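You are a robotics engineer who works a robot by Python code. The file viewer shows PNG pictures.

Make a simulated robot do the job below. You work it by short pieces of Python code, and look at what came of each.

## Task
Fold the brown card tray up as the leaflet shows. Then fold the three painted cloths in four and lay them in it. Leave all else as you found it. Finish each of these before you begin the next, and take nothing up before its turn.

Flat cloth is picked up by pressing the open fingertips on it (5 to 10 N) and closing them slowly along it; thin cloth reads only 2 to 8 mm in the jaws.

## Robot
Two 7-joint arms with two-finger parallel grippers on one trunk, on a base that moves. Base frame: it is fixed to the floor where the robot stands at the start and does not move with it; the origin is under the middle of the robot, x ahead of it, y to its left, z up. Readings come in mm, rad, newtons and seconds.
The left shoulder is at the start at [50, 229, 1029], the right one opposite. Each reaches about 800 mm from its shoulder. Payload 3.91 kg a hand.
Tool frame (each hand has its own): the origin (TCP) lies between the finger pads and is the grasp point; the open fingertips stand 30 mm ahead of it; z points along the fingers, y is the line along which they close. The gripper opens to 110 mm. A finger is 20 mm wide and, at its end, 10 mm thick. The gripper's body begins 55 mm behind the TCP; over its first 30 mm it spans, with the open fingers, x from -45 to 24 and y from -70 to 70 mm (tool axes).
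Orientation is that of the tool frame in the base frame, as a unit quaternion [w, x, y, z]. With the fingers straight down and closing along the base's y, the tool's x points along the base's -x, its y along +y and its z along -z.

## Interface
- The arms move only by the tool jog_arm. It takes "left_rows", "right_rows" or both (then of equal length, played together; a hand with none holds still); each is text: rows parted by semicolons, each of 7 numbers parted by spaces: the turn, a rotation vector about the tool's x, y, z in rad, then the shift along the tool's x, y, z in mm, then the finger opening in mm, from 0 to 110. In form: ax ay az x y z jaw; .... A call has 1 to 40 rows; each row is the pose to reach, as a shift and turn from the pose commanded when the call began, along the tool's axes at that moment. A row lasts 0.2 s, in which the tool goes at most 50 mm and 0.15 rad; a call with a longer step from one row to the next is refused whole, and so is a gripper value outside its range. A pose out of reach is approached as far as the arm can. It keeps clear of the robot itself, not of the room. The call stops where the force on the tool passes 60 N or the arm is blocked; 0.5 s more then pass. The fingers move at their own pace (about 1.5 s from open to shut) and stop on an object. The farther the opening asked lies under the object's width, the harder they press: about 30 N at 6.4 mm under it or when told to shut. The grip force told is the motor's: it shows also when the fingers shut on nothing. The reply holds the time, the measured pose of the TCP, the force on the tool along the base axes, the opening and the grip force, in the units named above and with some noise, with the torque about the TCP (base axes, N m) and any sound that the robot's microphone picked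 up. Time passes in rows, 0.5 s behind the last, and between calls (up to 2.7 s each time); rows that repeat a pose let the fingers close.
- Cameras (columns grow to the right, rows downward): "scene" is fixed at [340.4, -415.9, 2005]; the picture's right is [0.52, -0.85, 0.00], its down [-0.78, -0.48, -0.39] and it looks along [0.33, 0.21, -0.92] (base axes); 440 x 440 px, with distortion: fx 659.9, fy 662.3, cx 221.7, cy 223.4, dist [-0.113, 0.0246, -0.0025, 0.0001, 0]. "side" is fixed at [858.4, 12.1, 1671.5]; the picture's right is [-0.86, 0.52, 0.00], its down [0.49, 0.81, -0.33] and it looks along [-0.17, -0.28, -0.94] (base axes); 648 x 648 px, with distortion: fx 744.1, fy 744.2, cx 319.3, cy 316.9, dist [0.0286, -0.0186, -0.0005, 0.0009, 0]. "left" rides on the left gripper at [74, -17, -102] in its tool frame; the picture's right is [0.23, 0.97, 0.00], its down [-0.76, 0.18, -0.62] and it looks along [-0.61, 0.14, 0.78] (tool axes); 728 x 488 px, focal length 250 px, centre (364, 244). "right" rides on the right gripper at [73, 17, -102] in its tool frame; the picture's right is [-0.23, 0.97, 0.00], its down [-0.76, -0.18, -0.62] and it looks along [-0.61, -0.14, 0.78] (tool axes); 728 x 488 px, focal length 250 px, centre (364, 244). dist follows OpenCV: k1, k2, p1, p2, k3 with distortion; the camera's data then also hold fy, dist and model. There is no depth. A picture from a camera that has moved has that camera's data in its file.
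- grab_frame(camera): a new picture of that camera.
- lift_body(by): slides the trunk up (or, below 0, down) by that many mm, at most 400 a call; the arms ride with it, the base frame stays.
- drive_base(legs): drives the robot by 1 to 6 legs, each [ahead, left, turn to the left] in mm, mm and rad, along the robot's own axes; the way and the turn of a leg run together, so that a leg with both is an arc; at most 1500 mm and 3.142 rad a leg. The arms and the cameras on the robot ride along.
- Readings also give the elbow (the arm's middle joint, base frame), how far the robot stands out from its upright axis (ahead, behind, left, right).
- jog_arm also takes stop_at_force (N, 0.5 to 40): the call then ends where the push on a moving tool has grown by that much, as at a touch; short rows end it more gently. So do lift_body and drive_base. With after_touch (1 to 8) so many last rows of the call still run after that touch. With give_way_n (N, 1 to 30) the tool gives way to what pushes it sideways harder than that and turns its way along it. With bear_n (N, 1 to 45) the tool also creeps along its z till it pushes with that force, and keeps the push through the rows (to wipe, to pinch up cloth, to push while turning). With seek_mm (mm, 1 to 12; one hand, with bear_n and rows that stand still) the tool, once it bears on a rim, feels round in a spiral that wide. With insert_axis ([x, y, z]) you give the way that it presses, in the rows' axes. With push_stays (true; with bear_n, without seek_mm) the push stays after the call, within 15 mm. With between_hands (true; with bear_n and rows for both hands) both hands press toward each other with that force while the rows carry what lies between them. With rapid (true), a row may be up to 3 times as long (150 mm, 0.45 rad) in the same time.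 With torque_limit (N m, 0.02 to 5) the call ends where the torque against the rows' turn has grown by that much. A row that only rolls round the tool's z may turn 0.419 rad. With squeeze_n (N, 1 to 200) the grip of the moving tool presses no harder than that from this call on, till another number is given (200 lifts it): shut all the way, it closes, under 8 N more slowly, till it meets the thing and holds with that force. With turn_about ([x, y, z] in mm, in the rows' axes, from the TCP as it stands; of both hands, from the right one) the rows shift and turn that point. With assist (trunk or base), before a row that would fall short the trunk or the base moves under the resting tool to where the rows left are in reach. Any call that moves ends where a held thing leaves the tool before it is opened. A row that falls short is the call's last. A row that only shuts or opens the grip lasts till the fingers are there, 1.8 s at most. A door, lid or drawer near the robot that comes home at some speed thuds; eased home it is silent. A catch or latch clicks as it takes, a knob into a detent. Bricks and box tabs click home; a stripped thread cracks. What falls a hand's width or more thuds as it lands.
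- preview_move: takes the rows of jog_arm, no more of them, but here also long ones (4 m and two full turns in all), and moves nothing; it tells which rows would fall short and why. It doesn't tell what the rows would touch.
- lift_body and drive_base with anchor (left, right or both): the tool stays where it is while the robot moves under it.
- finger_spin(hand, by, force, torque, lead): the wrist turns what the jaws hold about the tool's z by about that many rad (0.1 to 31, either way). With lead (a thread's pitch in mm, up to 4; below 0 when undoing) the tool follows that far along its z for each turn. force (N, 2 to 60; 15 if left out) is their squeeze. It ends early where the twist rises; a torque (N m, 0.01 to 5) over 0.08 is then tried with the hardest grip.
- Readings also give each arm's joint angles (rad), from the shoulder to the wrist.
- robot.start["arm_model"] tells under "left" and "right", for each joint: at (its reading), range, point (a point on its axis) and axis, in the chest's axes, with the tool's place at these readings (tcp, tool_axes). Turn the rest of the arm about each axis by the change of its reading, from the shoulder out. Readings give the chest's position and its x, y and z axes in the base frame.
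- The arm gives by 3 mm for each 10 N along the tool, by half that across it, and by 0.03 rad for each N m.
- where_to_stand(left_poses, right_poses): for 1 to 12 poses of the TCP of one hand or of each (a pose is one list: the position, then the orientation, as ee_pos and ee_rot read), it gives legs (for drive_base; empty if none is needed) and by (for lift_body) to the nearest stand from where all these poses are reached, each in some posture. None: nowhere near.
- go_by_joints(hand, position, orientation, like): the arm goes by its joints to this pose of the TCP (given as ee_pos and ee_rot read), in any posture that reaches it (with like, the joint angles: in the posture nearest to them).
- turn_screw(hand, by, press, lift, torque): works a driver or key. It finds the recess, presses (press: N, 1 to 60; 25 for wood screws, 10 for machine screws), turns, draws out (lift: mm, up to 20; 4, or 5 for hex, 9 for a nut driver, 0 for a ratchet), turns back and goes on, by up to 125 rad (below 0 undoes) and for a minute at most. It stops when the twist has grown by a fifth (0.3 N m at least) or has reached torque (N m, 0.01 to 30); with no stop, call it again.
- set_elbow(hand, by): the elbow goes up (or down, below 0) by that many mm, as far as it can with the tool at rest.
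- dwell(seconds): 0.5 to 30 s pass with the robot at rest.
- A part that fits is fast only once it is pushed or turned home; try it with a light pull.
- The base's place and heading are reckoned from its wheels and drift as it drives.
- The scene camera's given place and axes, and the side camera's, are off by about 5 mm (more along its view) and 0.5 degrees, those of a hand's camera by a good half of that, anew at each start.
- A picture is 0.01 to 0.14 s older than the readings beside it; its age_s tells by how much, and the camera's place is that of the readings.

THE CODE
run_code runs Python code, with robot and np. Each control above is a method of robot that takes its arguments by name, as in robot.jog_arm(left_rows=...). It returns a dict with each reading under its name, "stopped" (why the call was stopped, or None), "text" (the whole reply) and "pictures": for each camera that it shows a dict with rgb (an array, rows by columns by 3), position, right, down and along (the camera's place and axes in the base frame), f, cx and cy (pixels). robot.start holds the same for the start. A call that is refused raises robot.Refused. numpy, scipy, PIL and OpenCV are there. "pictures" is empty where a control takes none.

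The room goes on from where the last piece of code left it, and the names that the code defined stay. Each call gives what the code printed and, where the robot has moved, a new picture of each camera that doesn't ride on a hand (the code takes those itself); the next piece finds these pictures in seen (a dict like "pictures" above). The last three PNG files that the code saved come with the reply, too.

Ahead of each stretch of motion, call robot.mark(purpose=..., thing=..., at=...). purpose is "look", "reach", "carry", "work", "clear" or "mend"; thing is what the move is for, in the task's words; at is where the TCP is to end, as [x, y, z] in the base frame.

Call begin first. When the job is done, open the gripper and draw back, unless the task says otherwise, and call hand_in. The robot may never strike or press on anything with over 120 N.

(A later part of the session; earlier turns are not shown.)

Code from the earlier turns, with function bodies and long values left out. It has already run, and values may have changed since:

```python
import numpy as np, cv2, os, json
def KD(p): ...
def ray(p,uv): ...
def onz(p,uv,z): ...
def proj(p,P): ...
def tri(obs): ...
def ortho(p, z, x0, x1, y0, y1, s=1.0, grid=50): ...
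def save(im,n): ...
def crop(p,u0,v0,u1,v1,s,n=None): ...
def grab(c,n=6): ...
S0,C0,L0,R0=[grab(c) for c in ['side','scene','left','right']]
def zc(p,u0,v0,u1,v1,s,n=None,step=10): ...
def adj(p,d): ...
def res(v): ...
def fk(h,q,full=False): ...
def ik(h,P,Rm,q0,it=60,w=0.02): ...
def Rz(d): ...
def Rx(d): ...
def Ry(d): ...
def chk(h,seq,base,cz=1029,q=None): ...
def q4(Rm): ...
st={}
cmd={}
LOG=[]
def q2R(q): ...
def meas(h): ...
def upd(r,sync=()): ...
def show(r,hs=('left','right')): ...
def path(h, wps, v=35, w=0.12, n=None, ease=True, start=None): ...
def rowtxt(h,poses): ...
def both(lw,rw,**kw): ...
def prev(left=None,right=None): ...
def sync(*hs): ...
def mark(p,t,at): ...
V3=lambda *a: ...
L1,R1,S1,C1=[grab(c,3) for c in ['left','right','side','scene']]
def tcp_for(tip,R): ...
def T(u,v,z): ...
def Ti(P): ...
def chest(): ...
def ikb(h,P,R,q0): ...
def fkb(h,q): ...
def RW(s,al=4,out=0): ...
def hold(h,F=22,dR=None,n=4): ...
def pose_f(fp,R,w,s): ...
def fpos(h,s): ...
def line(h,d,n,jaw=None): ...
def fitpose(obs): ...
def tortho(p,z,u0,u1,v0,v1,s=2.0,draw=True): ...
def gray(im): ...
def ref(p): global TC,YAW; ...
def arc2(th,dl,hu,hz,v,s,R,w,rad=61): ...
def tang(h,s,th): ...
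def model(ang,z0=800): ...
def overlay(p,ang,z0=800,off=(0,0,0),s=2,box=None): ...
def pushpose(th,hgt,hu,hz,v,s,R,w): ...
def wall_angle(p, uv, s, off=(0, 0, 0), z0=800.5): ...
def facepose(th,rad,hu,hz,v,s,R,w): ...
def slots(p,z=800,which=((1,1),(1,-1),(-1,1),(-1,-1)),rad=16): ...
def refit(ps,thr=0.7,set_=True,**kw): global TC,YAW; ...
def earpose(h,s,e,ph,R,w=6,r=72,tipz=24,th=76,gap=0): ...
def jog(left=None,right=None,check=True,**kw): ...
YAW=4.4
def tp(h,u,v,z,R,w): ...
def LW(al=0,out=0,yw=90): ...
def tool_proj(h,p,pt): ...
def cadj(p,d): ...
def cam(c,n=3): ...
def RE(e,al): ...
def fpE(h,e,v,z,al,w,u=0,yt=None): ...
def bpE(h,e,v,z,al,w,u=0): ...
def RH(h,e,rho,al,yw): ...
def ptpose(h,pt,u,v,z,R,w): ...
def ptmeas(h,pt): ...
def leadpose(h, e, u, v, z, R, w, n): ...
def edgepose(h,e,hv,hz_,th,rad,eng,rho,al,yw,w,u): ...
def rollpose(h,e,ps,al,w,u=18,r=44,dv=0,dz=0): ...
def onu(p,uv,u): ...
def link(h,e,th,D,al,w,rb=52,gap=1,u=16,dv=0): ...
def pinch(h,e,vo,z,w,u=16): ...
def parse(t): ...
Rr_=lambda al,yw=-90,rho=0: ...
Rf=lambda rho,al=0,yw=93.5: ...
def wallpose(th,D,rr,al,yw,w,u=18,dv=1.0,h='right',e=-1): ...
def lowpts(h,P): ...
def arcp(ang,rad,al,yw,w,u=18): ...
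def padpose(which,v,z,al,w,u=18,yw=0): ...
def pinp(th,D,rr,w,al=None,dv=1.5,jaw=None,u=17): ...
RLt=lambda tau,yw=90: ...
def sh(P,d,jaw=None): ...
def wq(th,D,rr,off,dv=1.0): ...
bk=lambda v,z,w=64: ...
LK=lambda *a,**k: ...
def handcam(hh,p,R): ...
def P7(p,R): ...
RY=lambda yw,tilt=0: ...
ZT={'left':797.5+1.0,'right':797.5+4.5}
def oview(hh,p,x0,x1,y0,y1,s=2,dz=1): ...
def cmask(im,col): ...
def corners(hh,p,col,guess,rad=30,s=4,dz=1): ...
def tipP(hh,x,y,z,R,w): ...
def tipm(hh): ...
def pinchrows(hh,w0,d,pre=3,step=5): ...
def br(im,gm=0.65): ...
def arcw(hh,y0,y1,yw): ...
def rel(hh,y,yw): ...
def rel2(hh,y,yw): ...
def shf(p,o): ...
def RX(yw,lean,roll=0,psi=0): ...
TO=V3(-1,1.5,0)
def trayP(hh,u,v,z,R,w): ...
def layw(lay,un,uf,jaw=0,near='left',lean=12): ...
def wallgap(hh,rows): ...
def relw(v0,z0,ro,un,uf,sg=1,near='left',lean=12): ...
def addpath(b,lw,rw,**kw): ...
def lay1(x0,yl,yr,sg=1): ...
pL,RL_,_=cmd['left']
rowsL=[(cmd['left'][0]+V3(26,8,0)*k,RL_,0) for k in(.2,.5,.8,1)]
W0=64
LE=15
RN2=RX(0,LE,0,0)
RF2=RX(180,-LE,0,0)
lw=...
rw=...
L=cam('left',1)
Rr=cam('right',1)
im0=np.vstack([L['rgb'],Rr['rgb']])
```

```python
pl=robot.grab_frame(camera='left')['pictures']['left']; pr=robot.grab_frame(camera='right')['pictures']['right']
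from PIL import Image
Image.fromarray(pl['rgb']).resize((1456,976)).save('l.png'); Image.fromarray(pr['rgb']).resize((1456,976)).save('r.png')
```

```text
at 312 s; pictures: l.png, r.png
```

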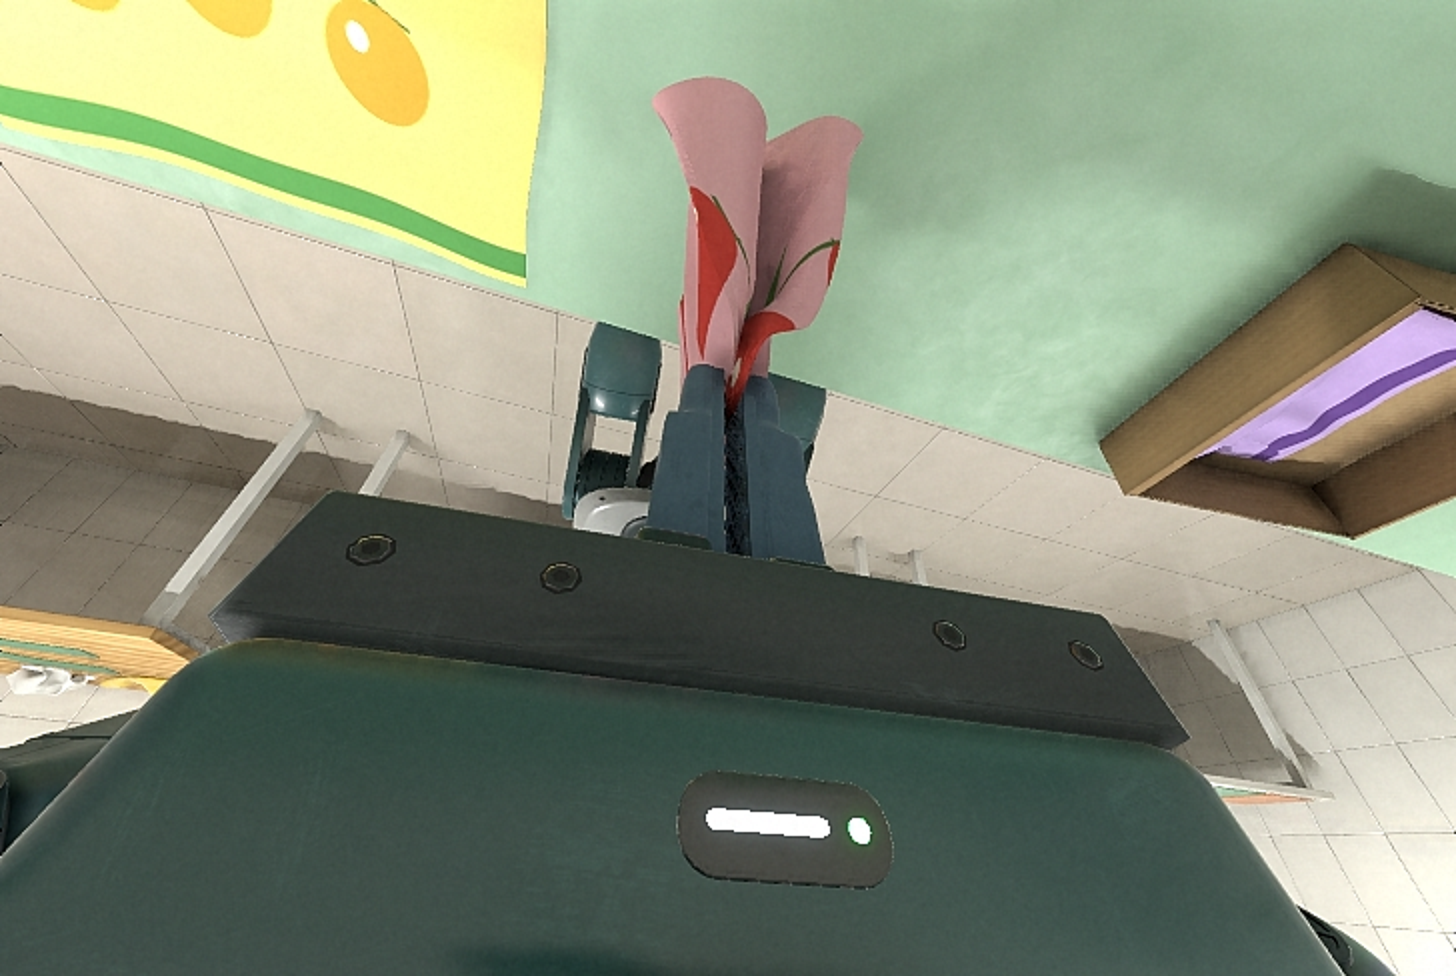

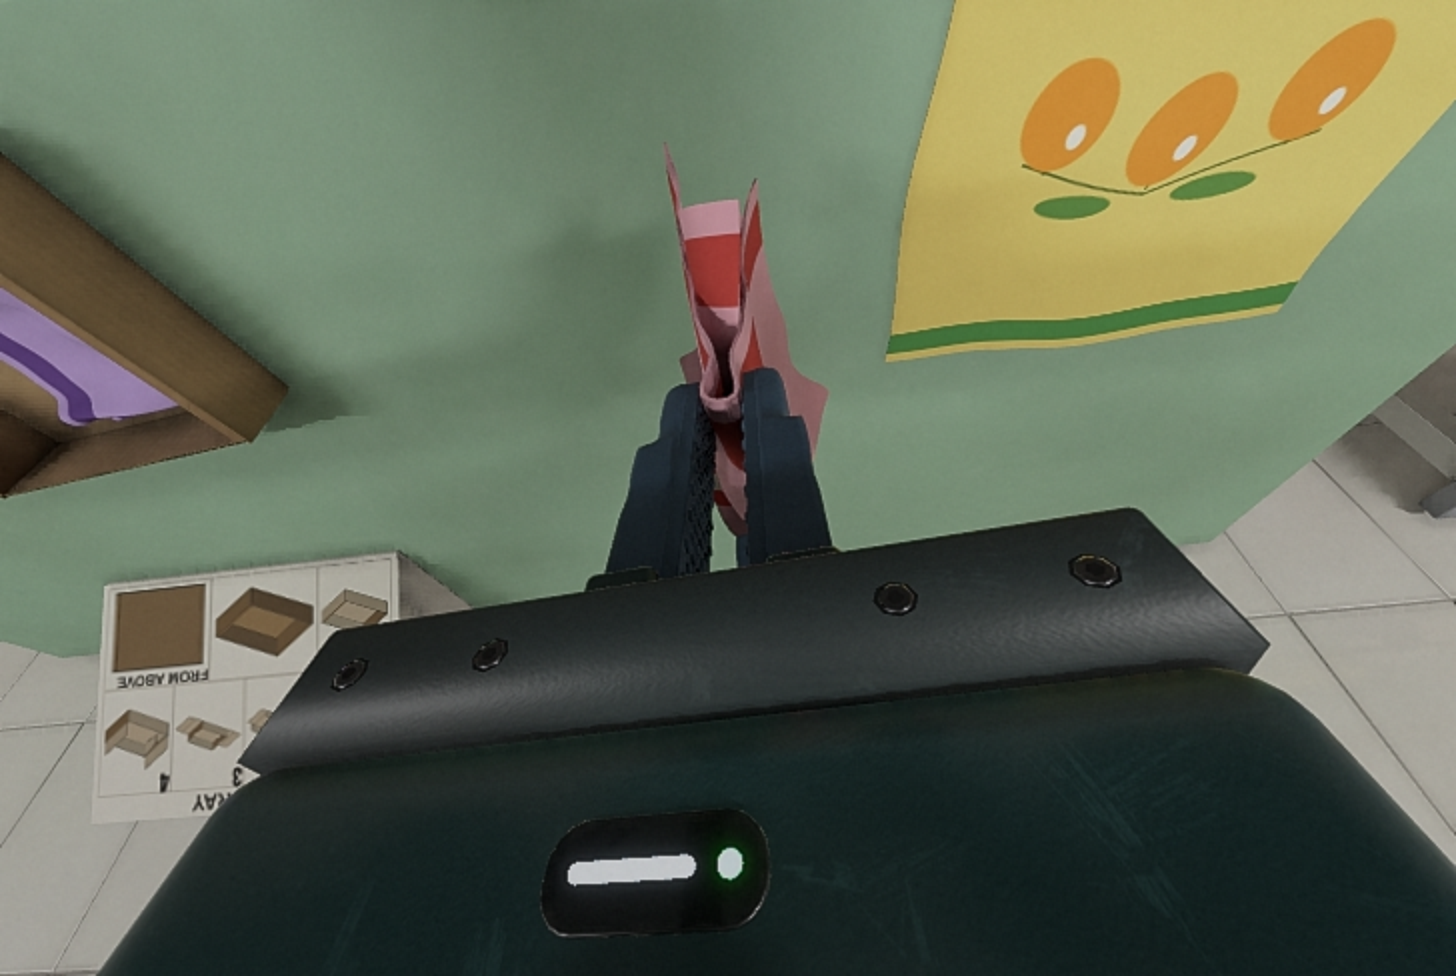

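```python
pr=cam('right',4);ps=cam('side',3);pc=cam('scene',3)
im=pr['rgb'][50:290,290:450]
Image.fromarray(np.ascontiguousarray(im)).resize((160*6,240*6),Image.BICUBIC).save('r.png')
Image.fromarray(ps['rgb']).resize((1296,1296),Image.BICUBIC).save('s.png')
Image.fromarray(pc['rgb']).resize((1320,1320),Image.BICUBIC).save('c.png')
print(tipm('left'),tipm('right'))
```

```text
[616.  485.4 240.9] [537.5 477.6 241.1]
at 312 s; pictures: r.png, s.png, c.png
```

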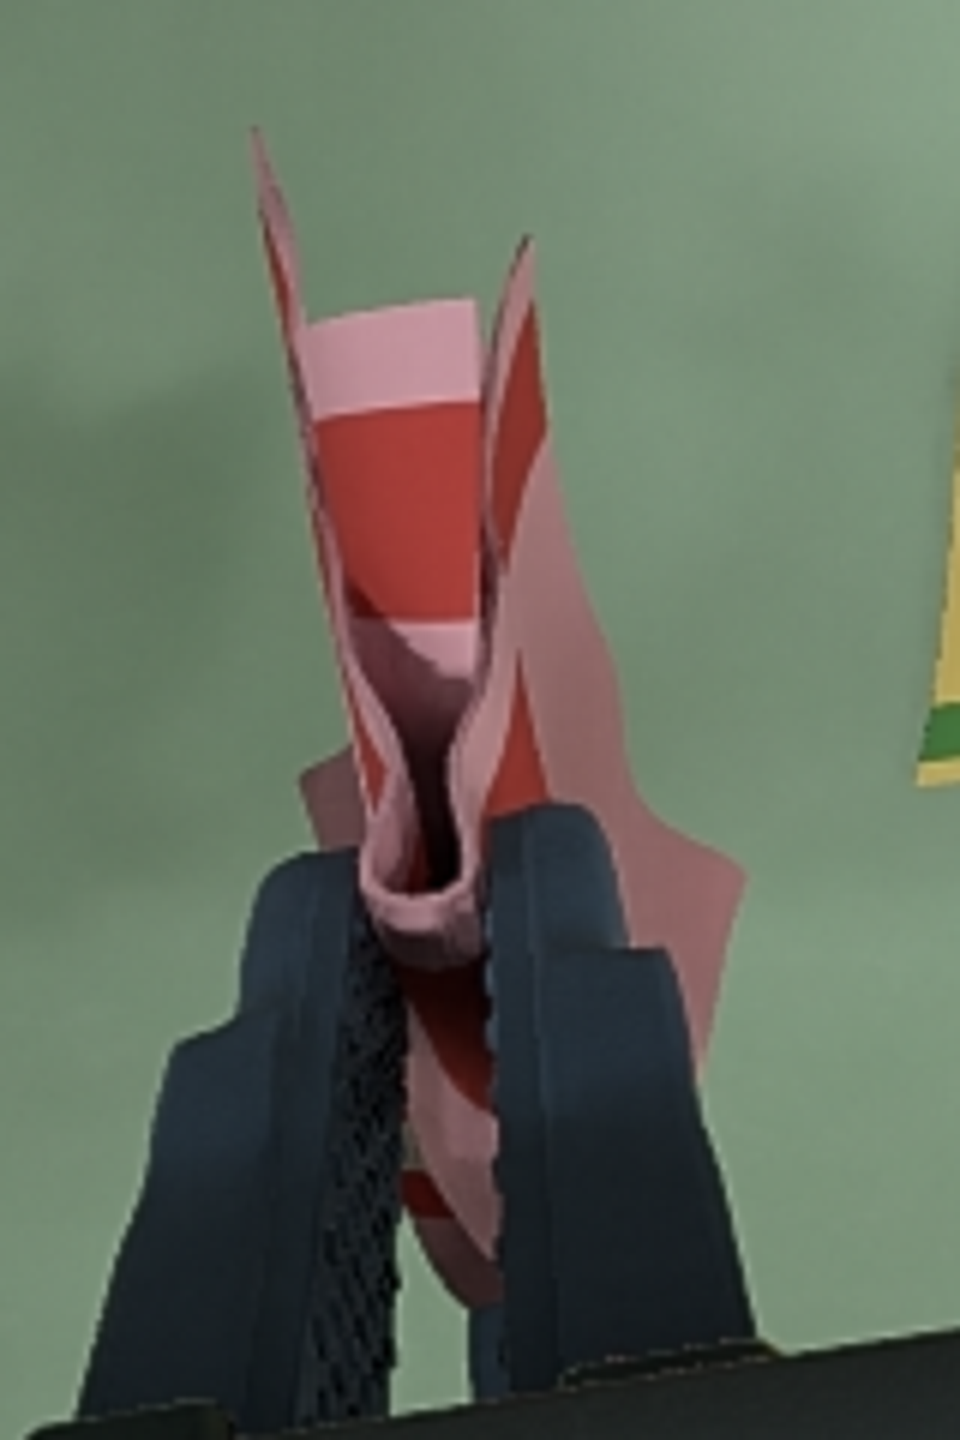

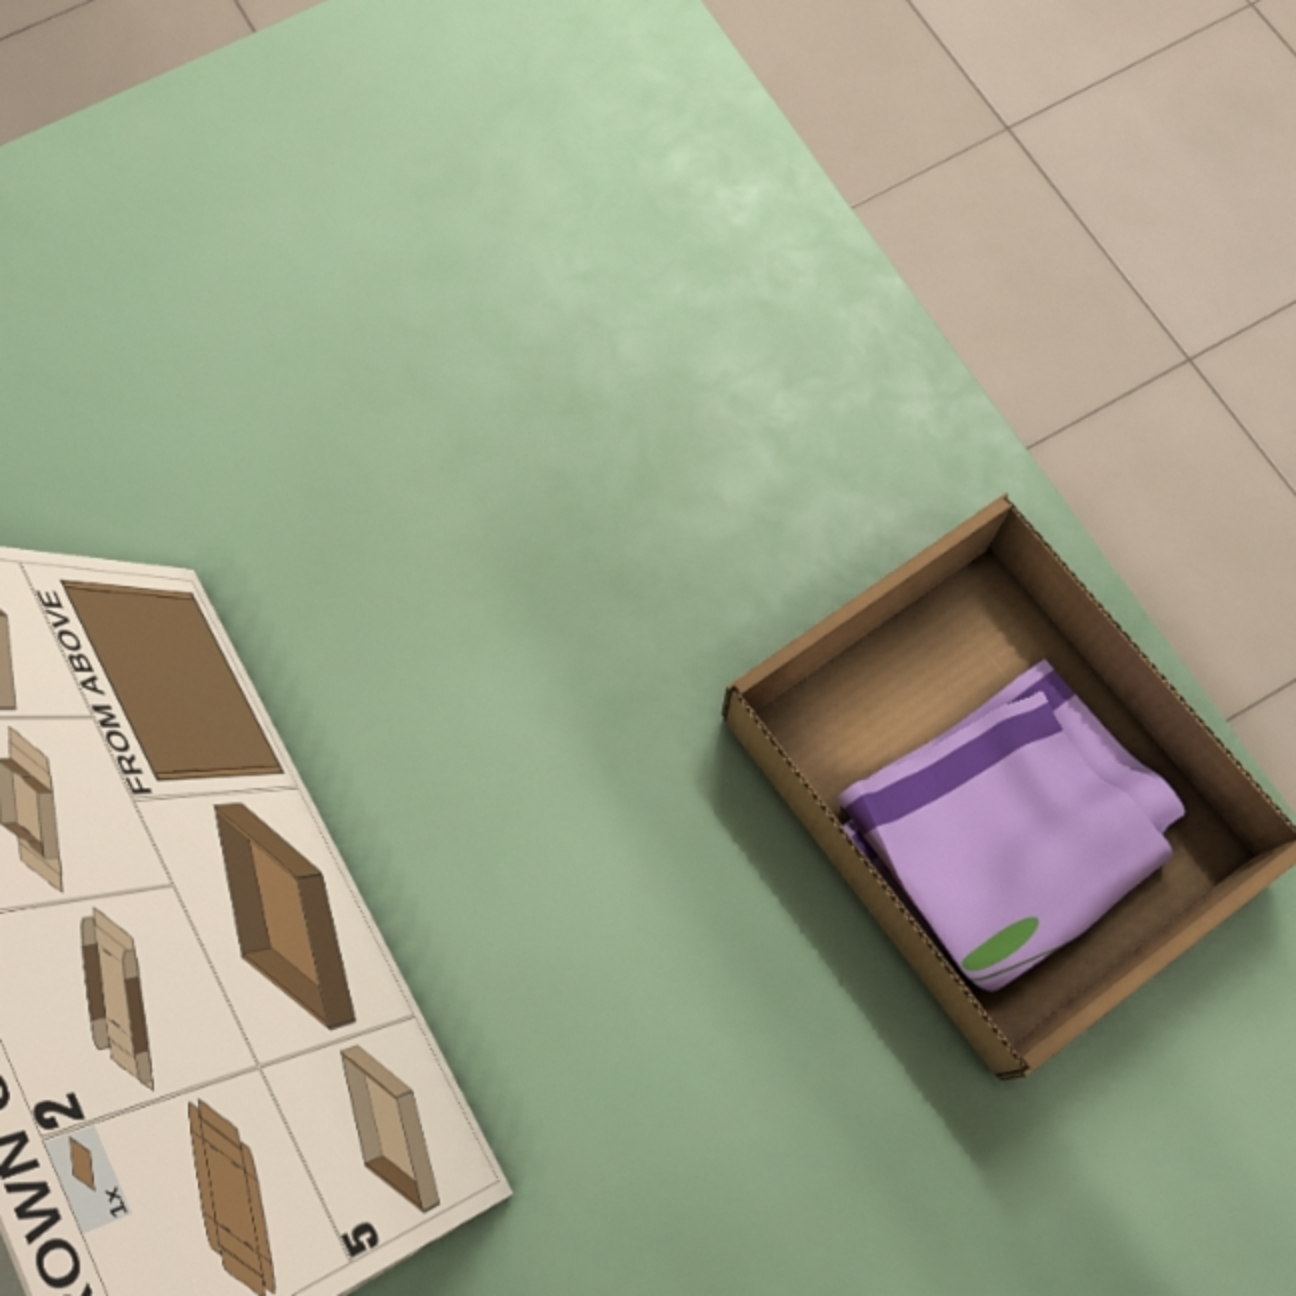

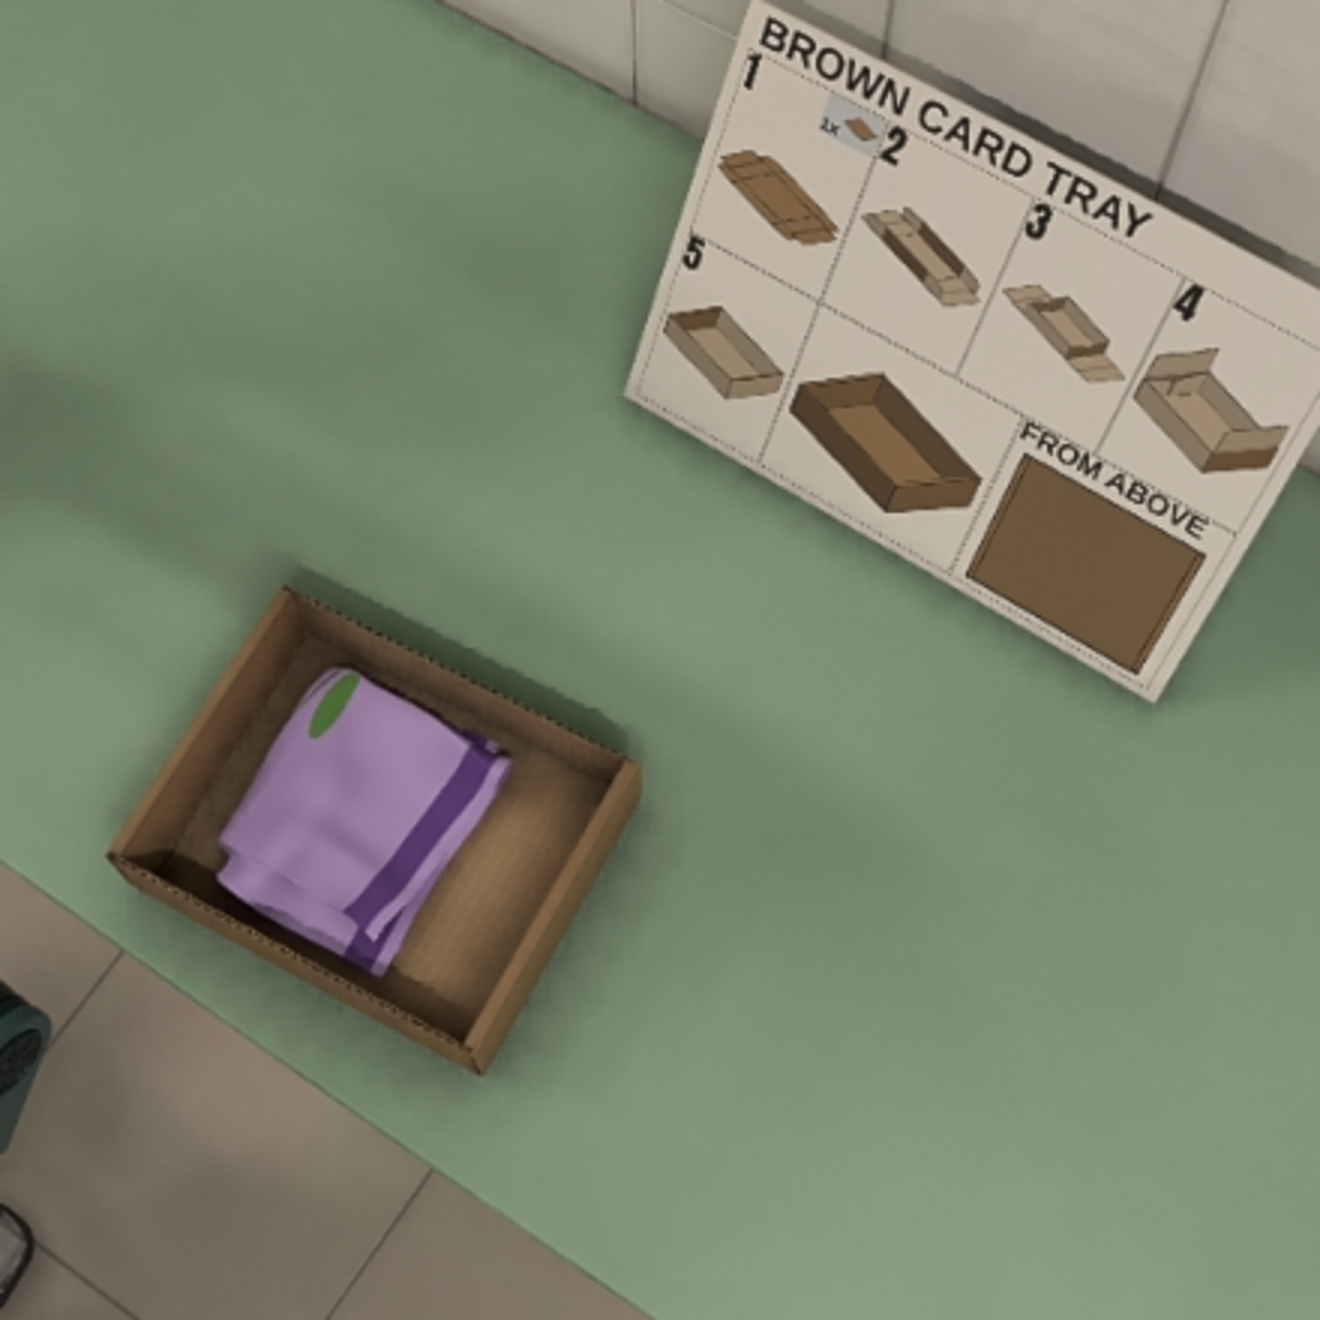

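```python
import os,glob
print(sorted([(round(os.path.getmtime(f)),f) for f in glob.glob('*.png')])[-15:])
L=[]
for k,v in list(globals().items()):
    if isinstance(v,dict) and 'rgb' in v and 'position' in v:
        L.append((k,np.round(v['position']).tolist(),v['rgb'].shape))
for x in L: print(x)
print(LOG[-3][:1500])
```

```text
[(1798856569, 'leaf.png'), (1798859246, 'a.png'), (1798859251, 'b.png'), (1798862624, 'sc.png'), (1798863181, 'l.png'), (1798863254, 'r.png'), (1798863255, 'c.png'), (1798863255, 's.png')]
('S', [858.0, 13.0, 1673.0], (648, 648, 3))
('C', [340.0, -416.0, 2005.0], (440, 440, 3))
('S0', [858.0, 12.0, 1672.0], (648, 648, 3))
('C0', [340.0, -416.0, 2005.0], (440, 440, 3))
('L0', [341.0, 46.0, 1078.0], (488, 728, 3))
('R0', [282.0, -306.0, 1053.0], (488, 728, 3))
('L1', [518.0, -30.0, 1078.0], (488, 728, 3))
('R1', [461.0, -382.0, 1052.0], (488, 728, 3))
('C1', [340.0, -416.0, 2005.0], (440, 440, 3))
('pl', [720.0, 511.0, 1148.0], (488, 728, 3))
('L2', [703.0, -138.0, 965.0], (488, 728, 3))
('L3', [617.0, -34.0, 954.0], (488, 728, 3))
('C2', [340.0, -416.0, 2005.0], (440, 440, 3))
('R2', [461.0, -382.0, 1053.0], (488, 728, 3))
('R3', [655.0, -175.0, 1101.0], (488, 728, 3))
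('pr', [436.0, 486.0, 1149.0], (488, 728, 3))
('R4', [767.0, -51.0, 944.0], (488, 728, 3))
('R5', [599.0, -116.0, 956.0], (488, 728, 3))
('S3', [858.0, 12.0, 1672.0], (648, 648, 3))
('C3', [340.0, -416.0, 2005.0], (440, 440, 3))
('L4', [519.0, 23.0, 937.0], (488, 728, 3))
('S4', [858.0, 13.0, 1673.0], (648, 648, 3))
('C4', [339.0, -416.0, 2004.0], (440, 440, 3))
('L5', [614.0, -34.0, 953.0], (488, 728, 3))
('Rr', [436.0, 486.0, 1149.0], (488, 728, 3))
('Lp', [519.0, 25.0, 936.0], (488, 728, 3))
('Sc', [339.0, -416.0, 2004.0], (440, 440, 3))
('S5', [858.0, 13.0, 1673.0], (648, 648, 3))
('Rq', [732.0, -109.0, 1074.0], (488, 728, 3))
('S6', [858.0, 13.0, 1673.0], (648, 648, 3))
('Sc6', [339.0, -416.0, 2004.0], (440, 440, 3))
('Lq', [444.0, -130.0, 1077.0], (488, 728, 3))
('ps', [858.0, 13.0, 1673.0], (648, 648, 3))
('pc', [339.0, -416.0, 2004.0], (440, 440, 3))
time: 302.6
left_ee_pos: [673.4, 421.7, 836.8]
left_ee_rot: [-0.001, 0.991, -0.001, -0.13]
left_ft_force: [-0.6, -0.3, 0.1]
left_torque: [0.04, -0.07, -0.01]
left_grip_width: 64.4
left_finger_force: 0.0
left_joint angles: [1.614, 0.075, -1.696, 1.002, -1.264, 1.655, 0.913]
left_elbow: [523.9, 645.9, 1041.9]
right_ee_pos: [571.3, 420.1, 839.7]
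right_ee_rot: [0.13, 0.002, 0.992, -0.002]
right_ft_force: [0.0, -0.2, 0.4]
right_torque: [0.04, 0.01, -0.01]
right_grip_width: 62.9
right_finger_force: 0.0
right_joint angles: [1.681, 0.264, -1.705, 1.895, -1.763, 1.461, -1.48]
right_elbow: [519.2, 122.9, 1062.0]
left joints allow a turn about the tool's z of: [3.84, -2.094]
right joints allow a turn about the tool's z of: [4.712, -1.396]
trunk travel left (down, up): [-252.0, 251.0]
robot x, y, heading: [163.5, 410.7, 0.007]
stands out: [630.0, 300.0, 300.0, 340.0]
chest position: [164.8, 411.4, 1031.2]
chest axes: [[1.0, 0.0053, 0.0], [-0.0053, 1.0, 0.0], [0.0, 0.0, 1.0]]
stops so far: 1, the hardest at 68 N
at 312 s; pictures: none, as the robot has not moved
```

```python
Image.fromarray(L0['rgb']).resize((1456,976)).save('l.png')
Image.fromarray(L1['rgb']).resize((1456,976)).save('r.png')
print(robot.start['pictures'].keys())
print(st['time'])
```

```text
dict_keys(['scene', 'right', 'left', 'side'])
310.8
at 312 s; pictures: l.png, r.png
```

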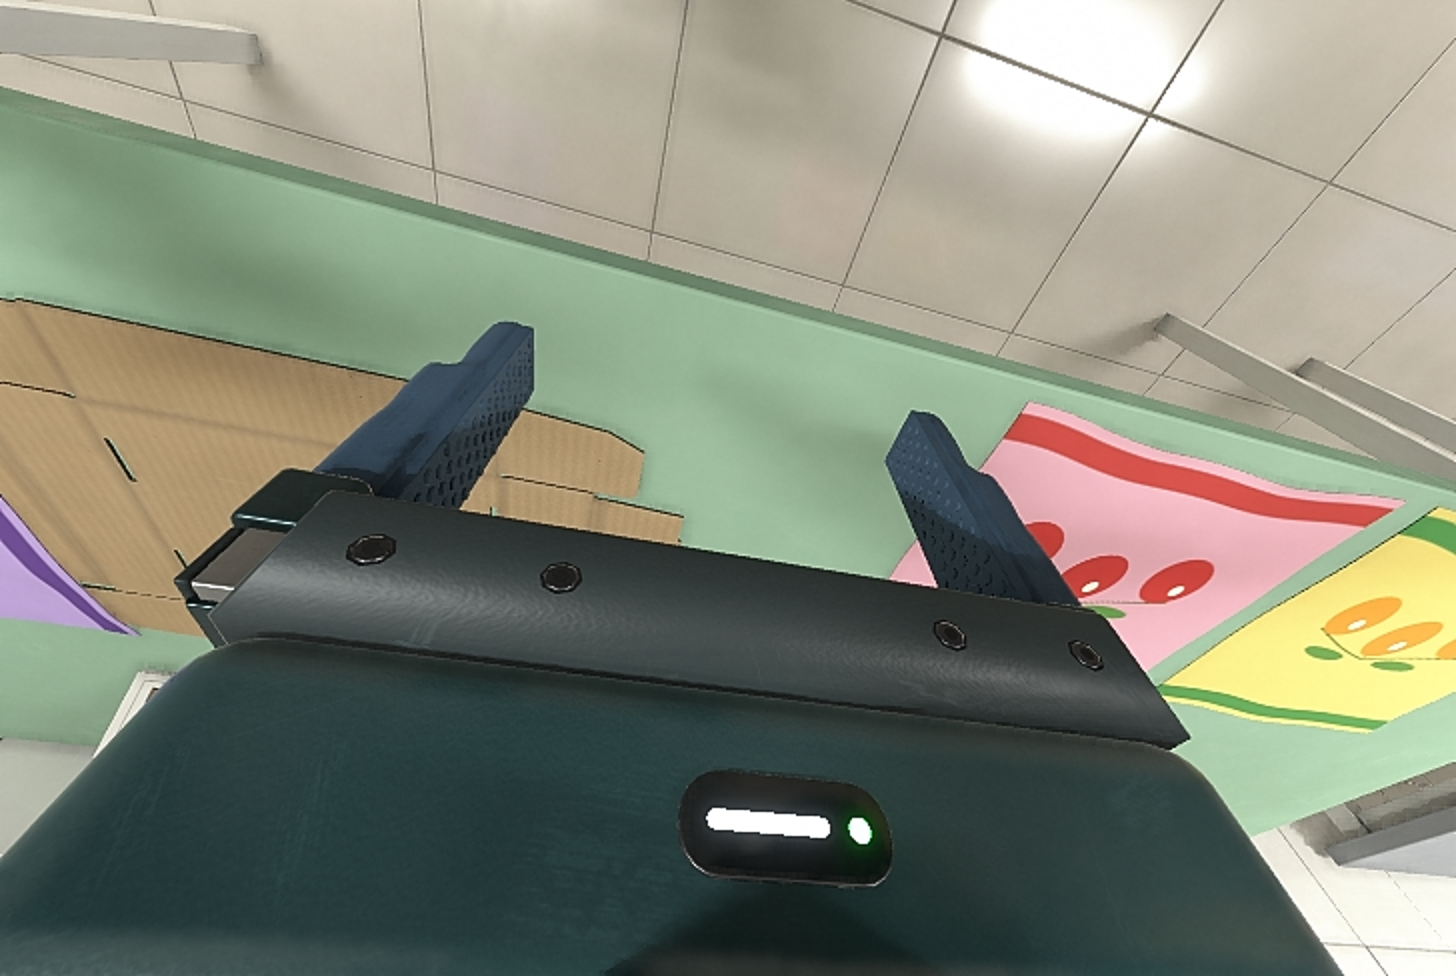

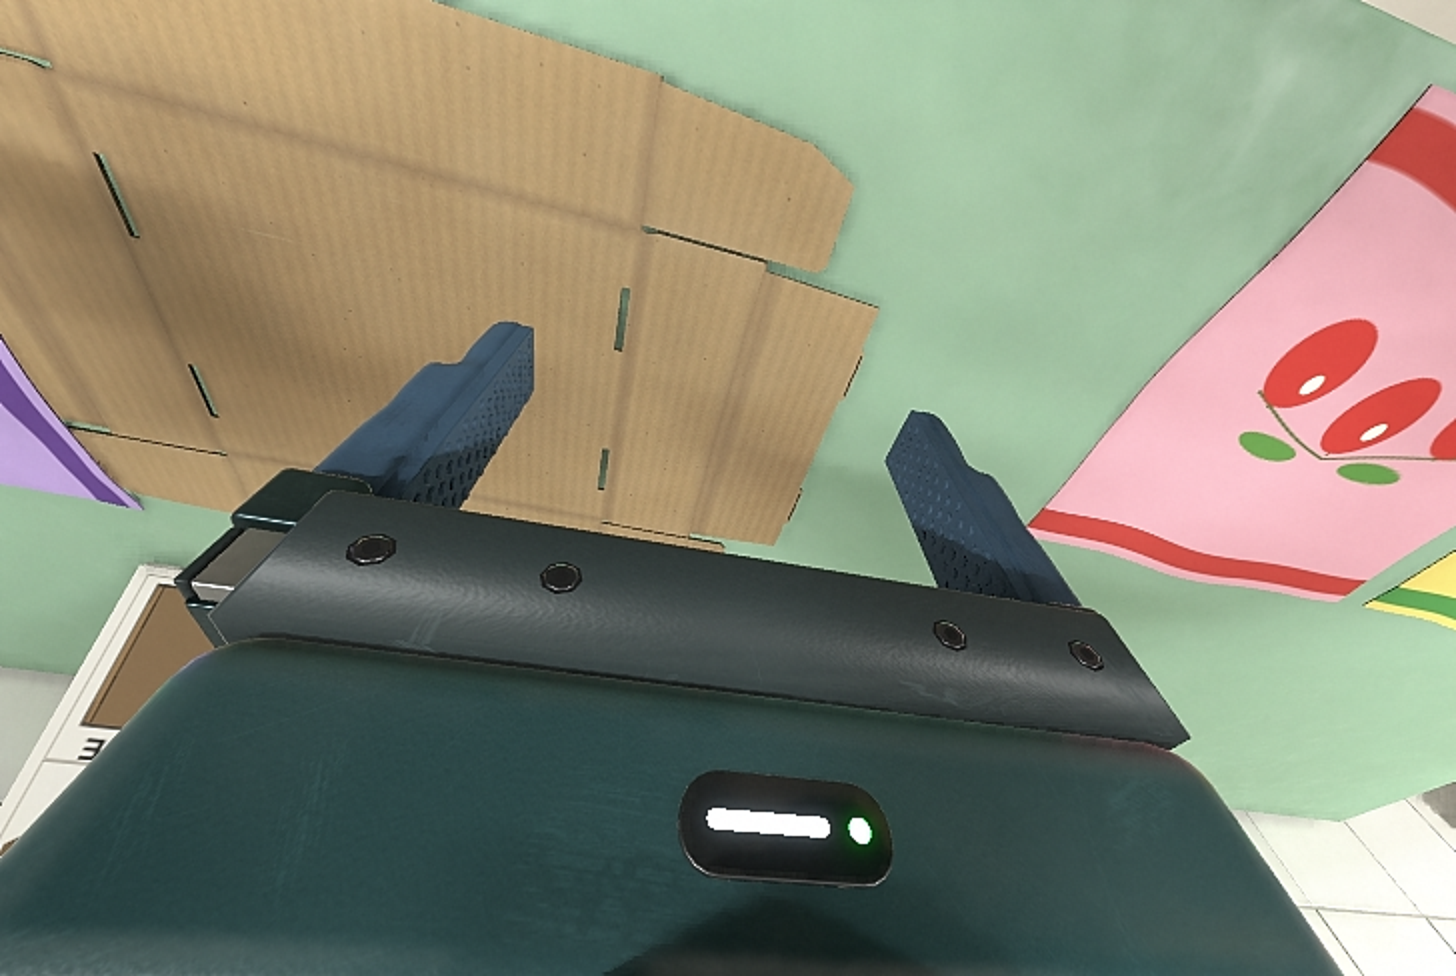

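```python
for uv in [(550,219),(546,231),(551,214)]:
    print(np.round(onz(L0,uv,798),1))
mark('carry','pink cloth',[577,27,1068])
r=robot.drive_base(legs=[[0,-455,0]]);upd(r,('left','right'));show(r)
print([l for l in r['text'].split('\n') if l.startswith('robot x')])
for h in('left','right'): print(h,tipm(h),np.round(Ti(tipm(h)-TO),1))
pl=cam('left');pr=cam('right')
save(cv2.resize(pl['rgb'],None,fx=2,fy=2,interpolation=cv2.INTER_CUBIC),'l.png');save(cv2.resize(pr['rgb'],None,fx=2,fy=2,interpolation=cv2.INTER_CUBIC),'r.png')
```

```text
[458.4 329.7 798. ]
[476.6 337.7 798. ]
[451.4 325.7 798. ]
t=316.4 stop=None ['stops so far: 1, the hardest at 68 N']
  left p=[625.0, 29.1, 1068.2] F=[-0.6, -0.3, -0.1] T=[0.01, -0.07, -0.03] w=3.4 g=30.0 q=[2.12, 0.27, -1.75, 1.17, -0.85, 1.9, 1.02]
  right p=[531.5, 21.2, 1071.9] F=[0.3, -0.3, 0.4] T=[0.05, 0.04, 0.0] w=10.9 g=23.8 q=[2.12, 0.08, -1.41, 1.6, -1.27, 1.72, -1.64]
['robot x, y, heading: [167.8, -45.2, 0.006]']
left [617.3  28.5 240.7] [ 49.   72.9 240.7]
right [539.   21.9 240.9] [-29.6  72.2 240.9]
at 318 s; pictures: scene, side, l.png, r.png
```

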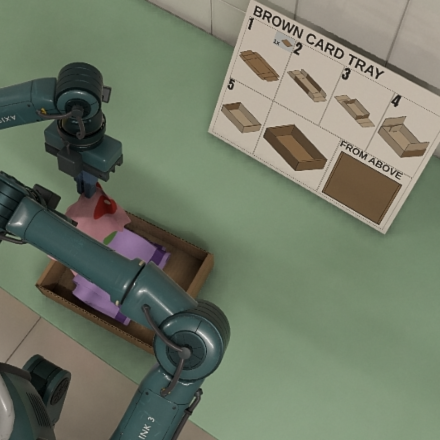

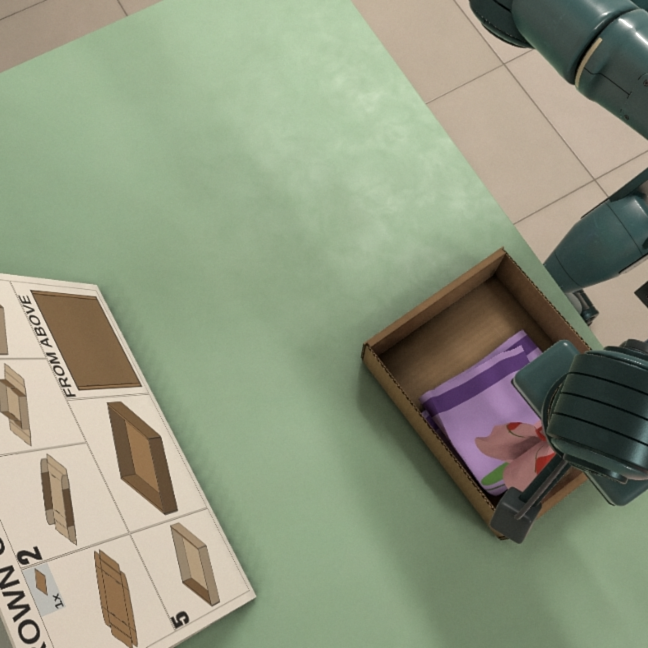

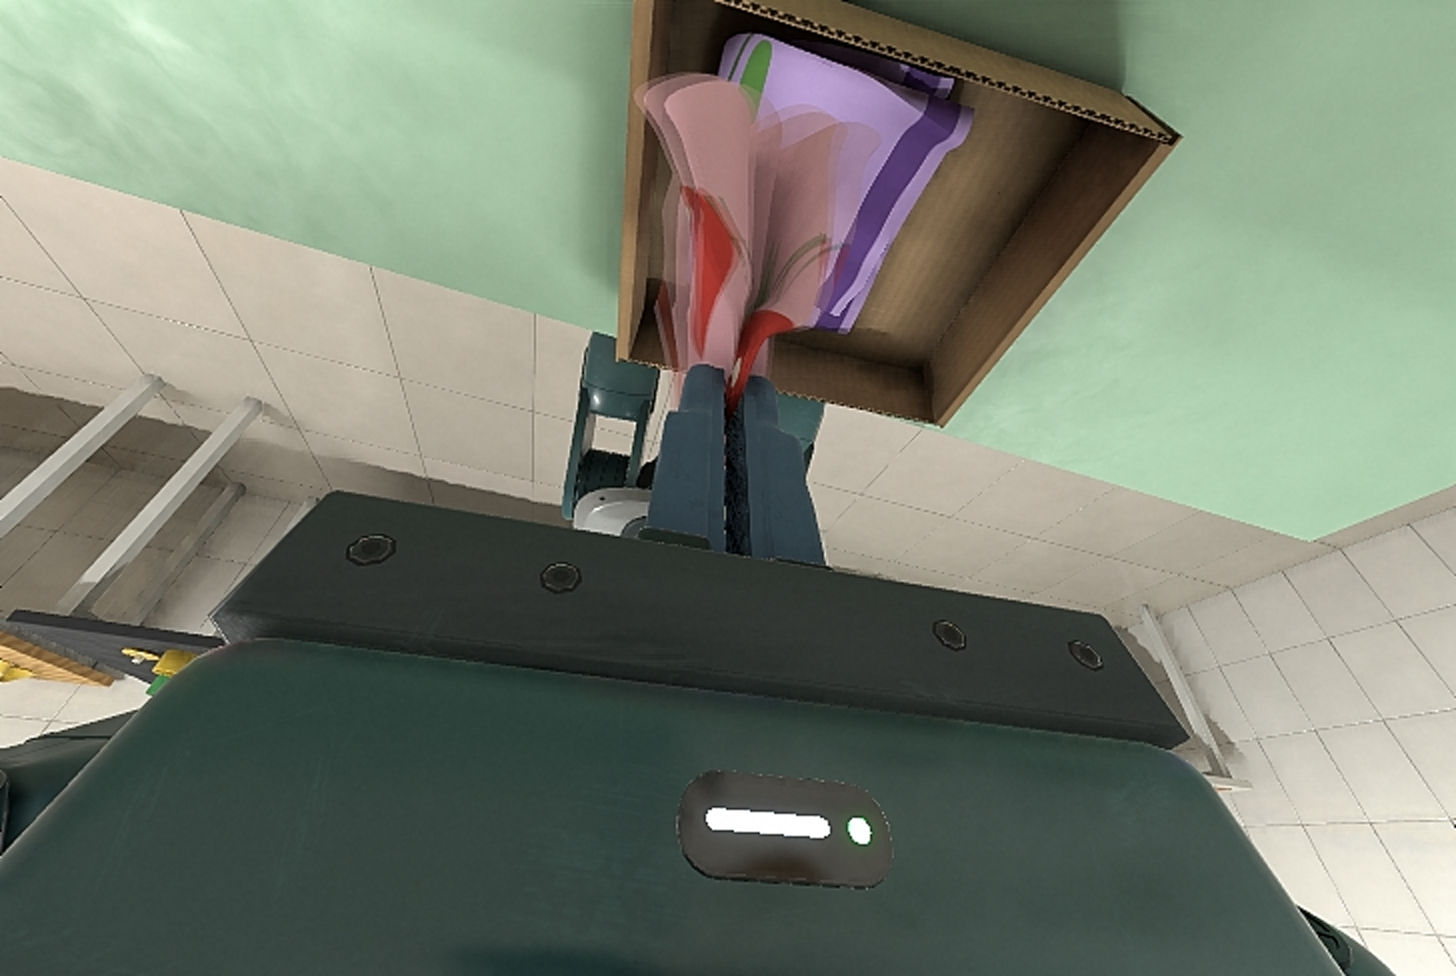

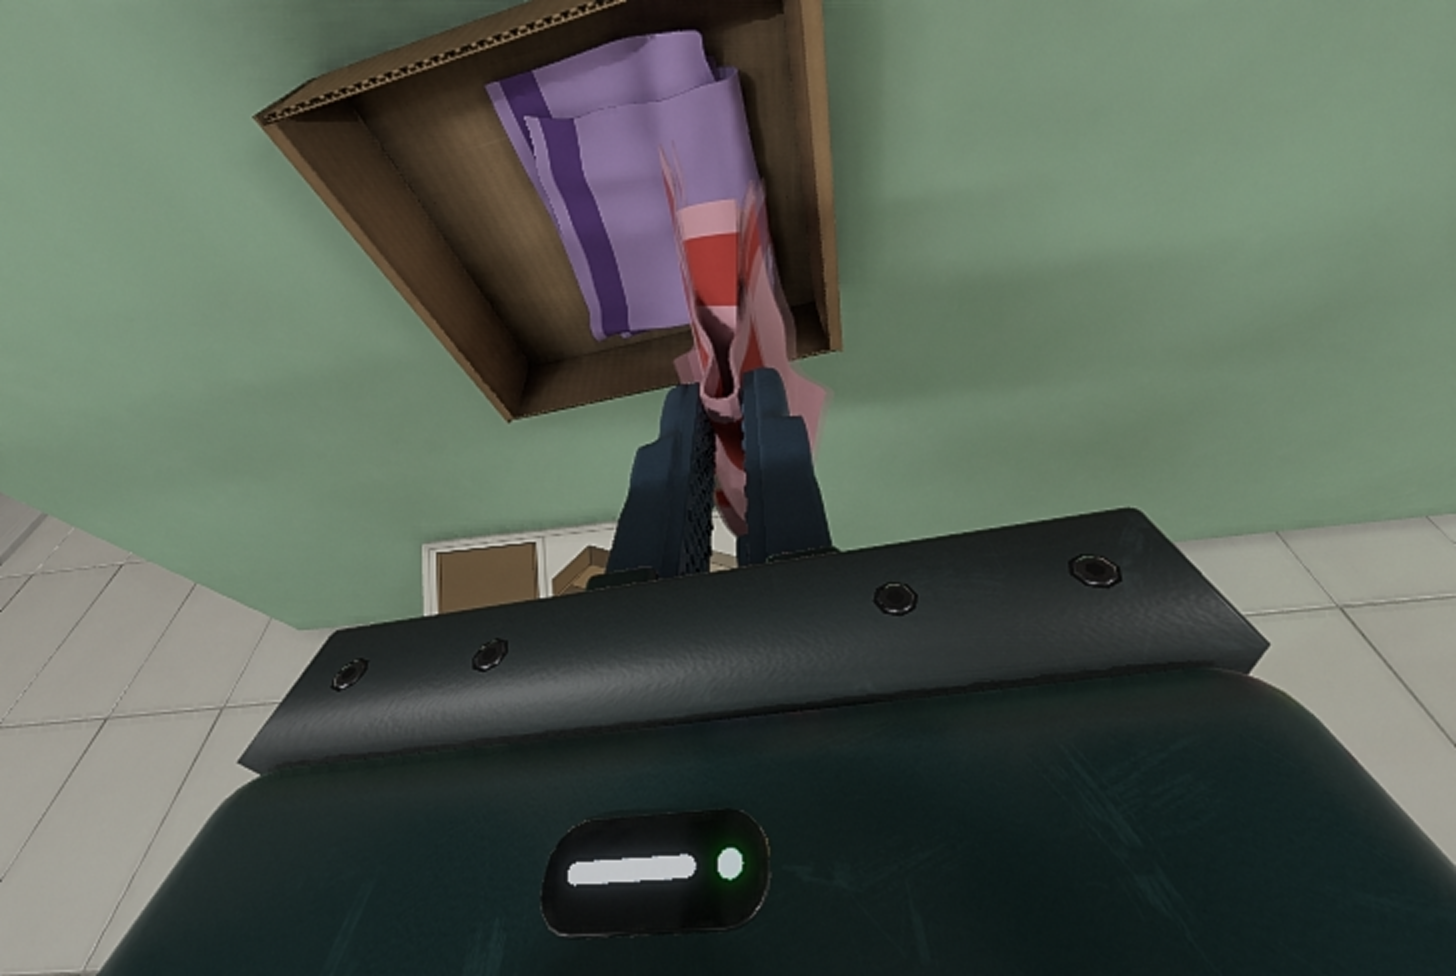

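```python
pl=cam('left',1);pr=cam('right',1);ps=cam('side',2);pc=cam('scene',2)
def cr(p,x0,x1,y0,y1,s): return cv2.resize(np.ascontiguousarray(p['rgb'][y0:y1,x0:x1]),None,fx=s,fy=s,interpolation=cv2.INTER_CUBIC)
save(cr(pl,290,610,0,240,4),'l.png');save(cr(pr,120,440,0,280,4),'r.png')
a=cr(ps,440,600,380,540,5);b=cr(pc,20,180,160,320,5);save(np.hstack([a,b]),'s.png')
for h,p,uvs in(('left',pl,[(591,68),(471,213),(309,179)]),('right',pr,[(127,59),(256,211),(421,175)])):
    for uv in uvs: print(h,np.round(Ti(onz(p,uv,ZT[h]+64)-TO),1))
```

```text
left [ 109.6 -119.9  862.5]
left [ -92.8 -121.   862.5]
left [-96.1 133.3 862.5]
right [ -96.3 -124.6  866. ]
right [ 106.8 -119.2  866. ]
right [104.3 133.8 866. ]
at 320 s; pictures: l.png, r.png, s.png
```

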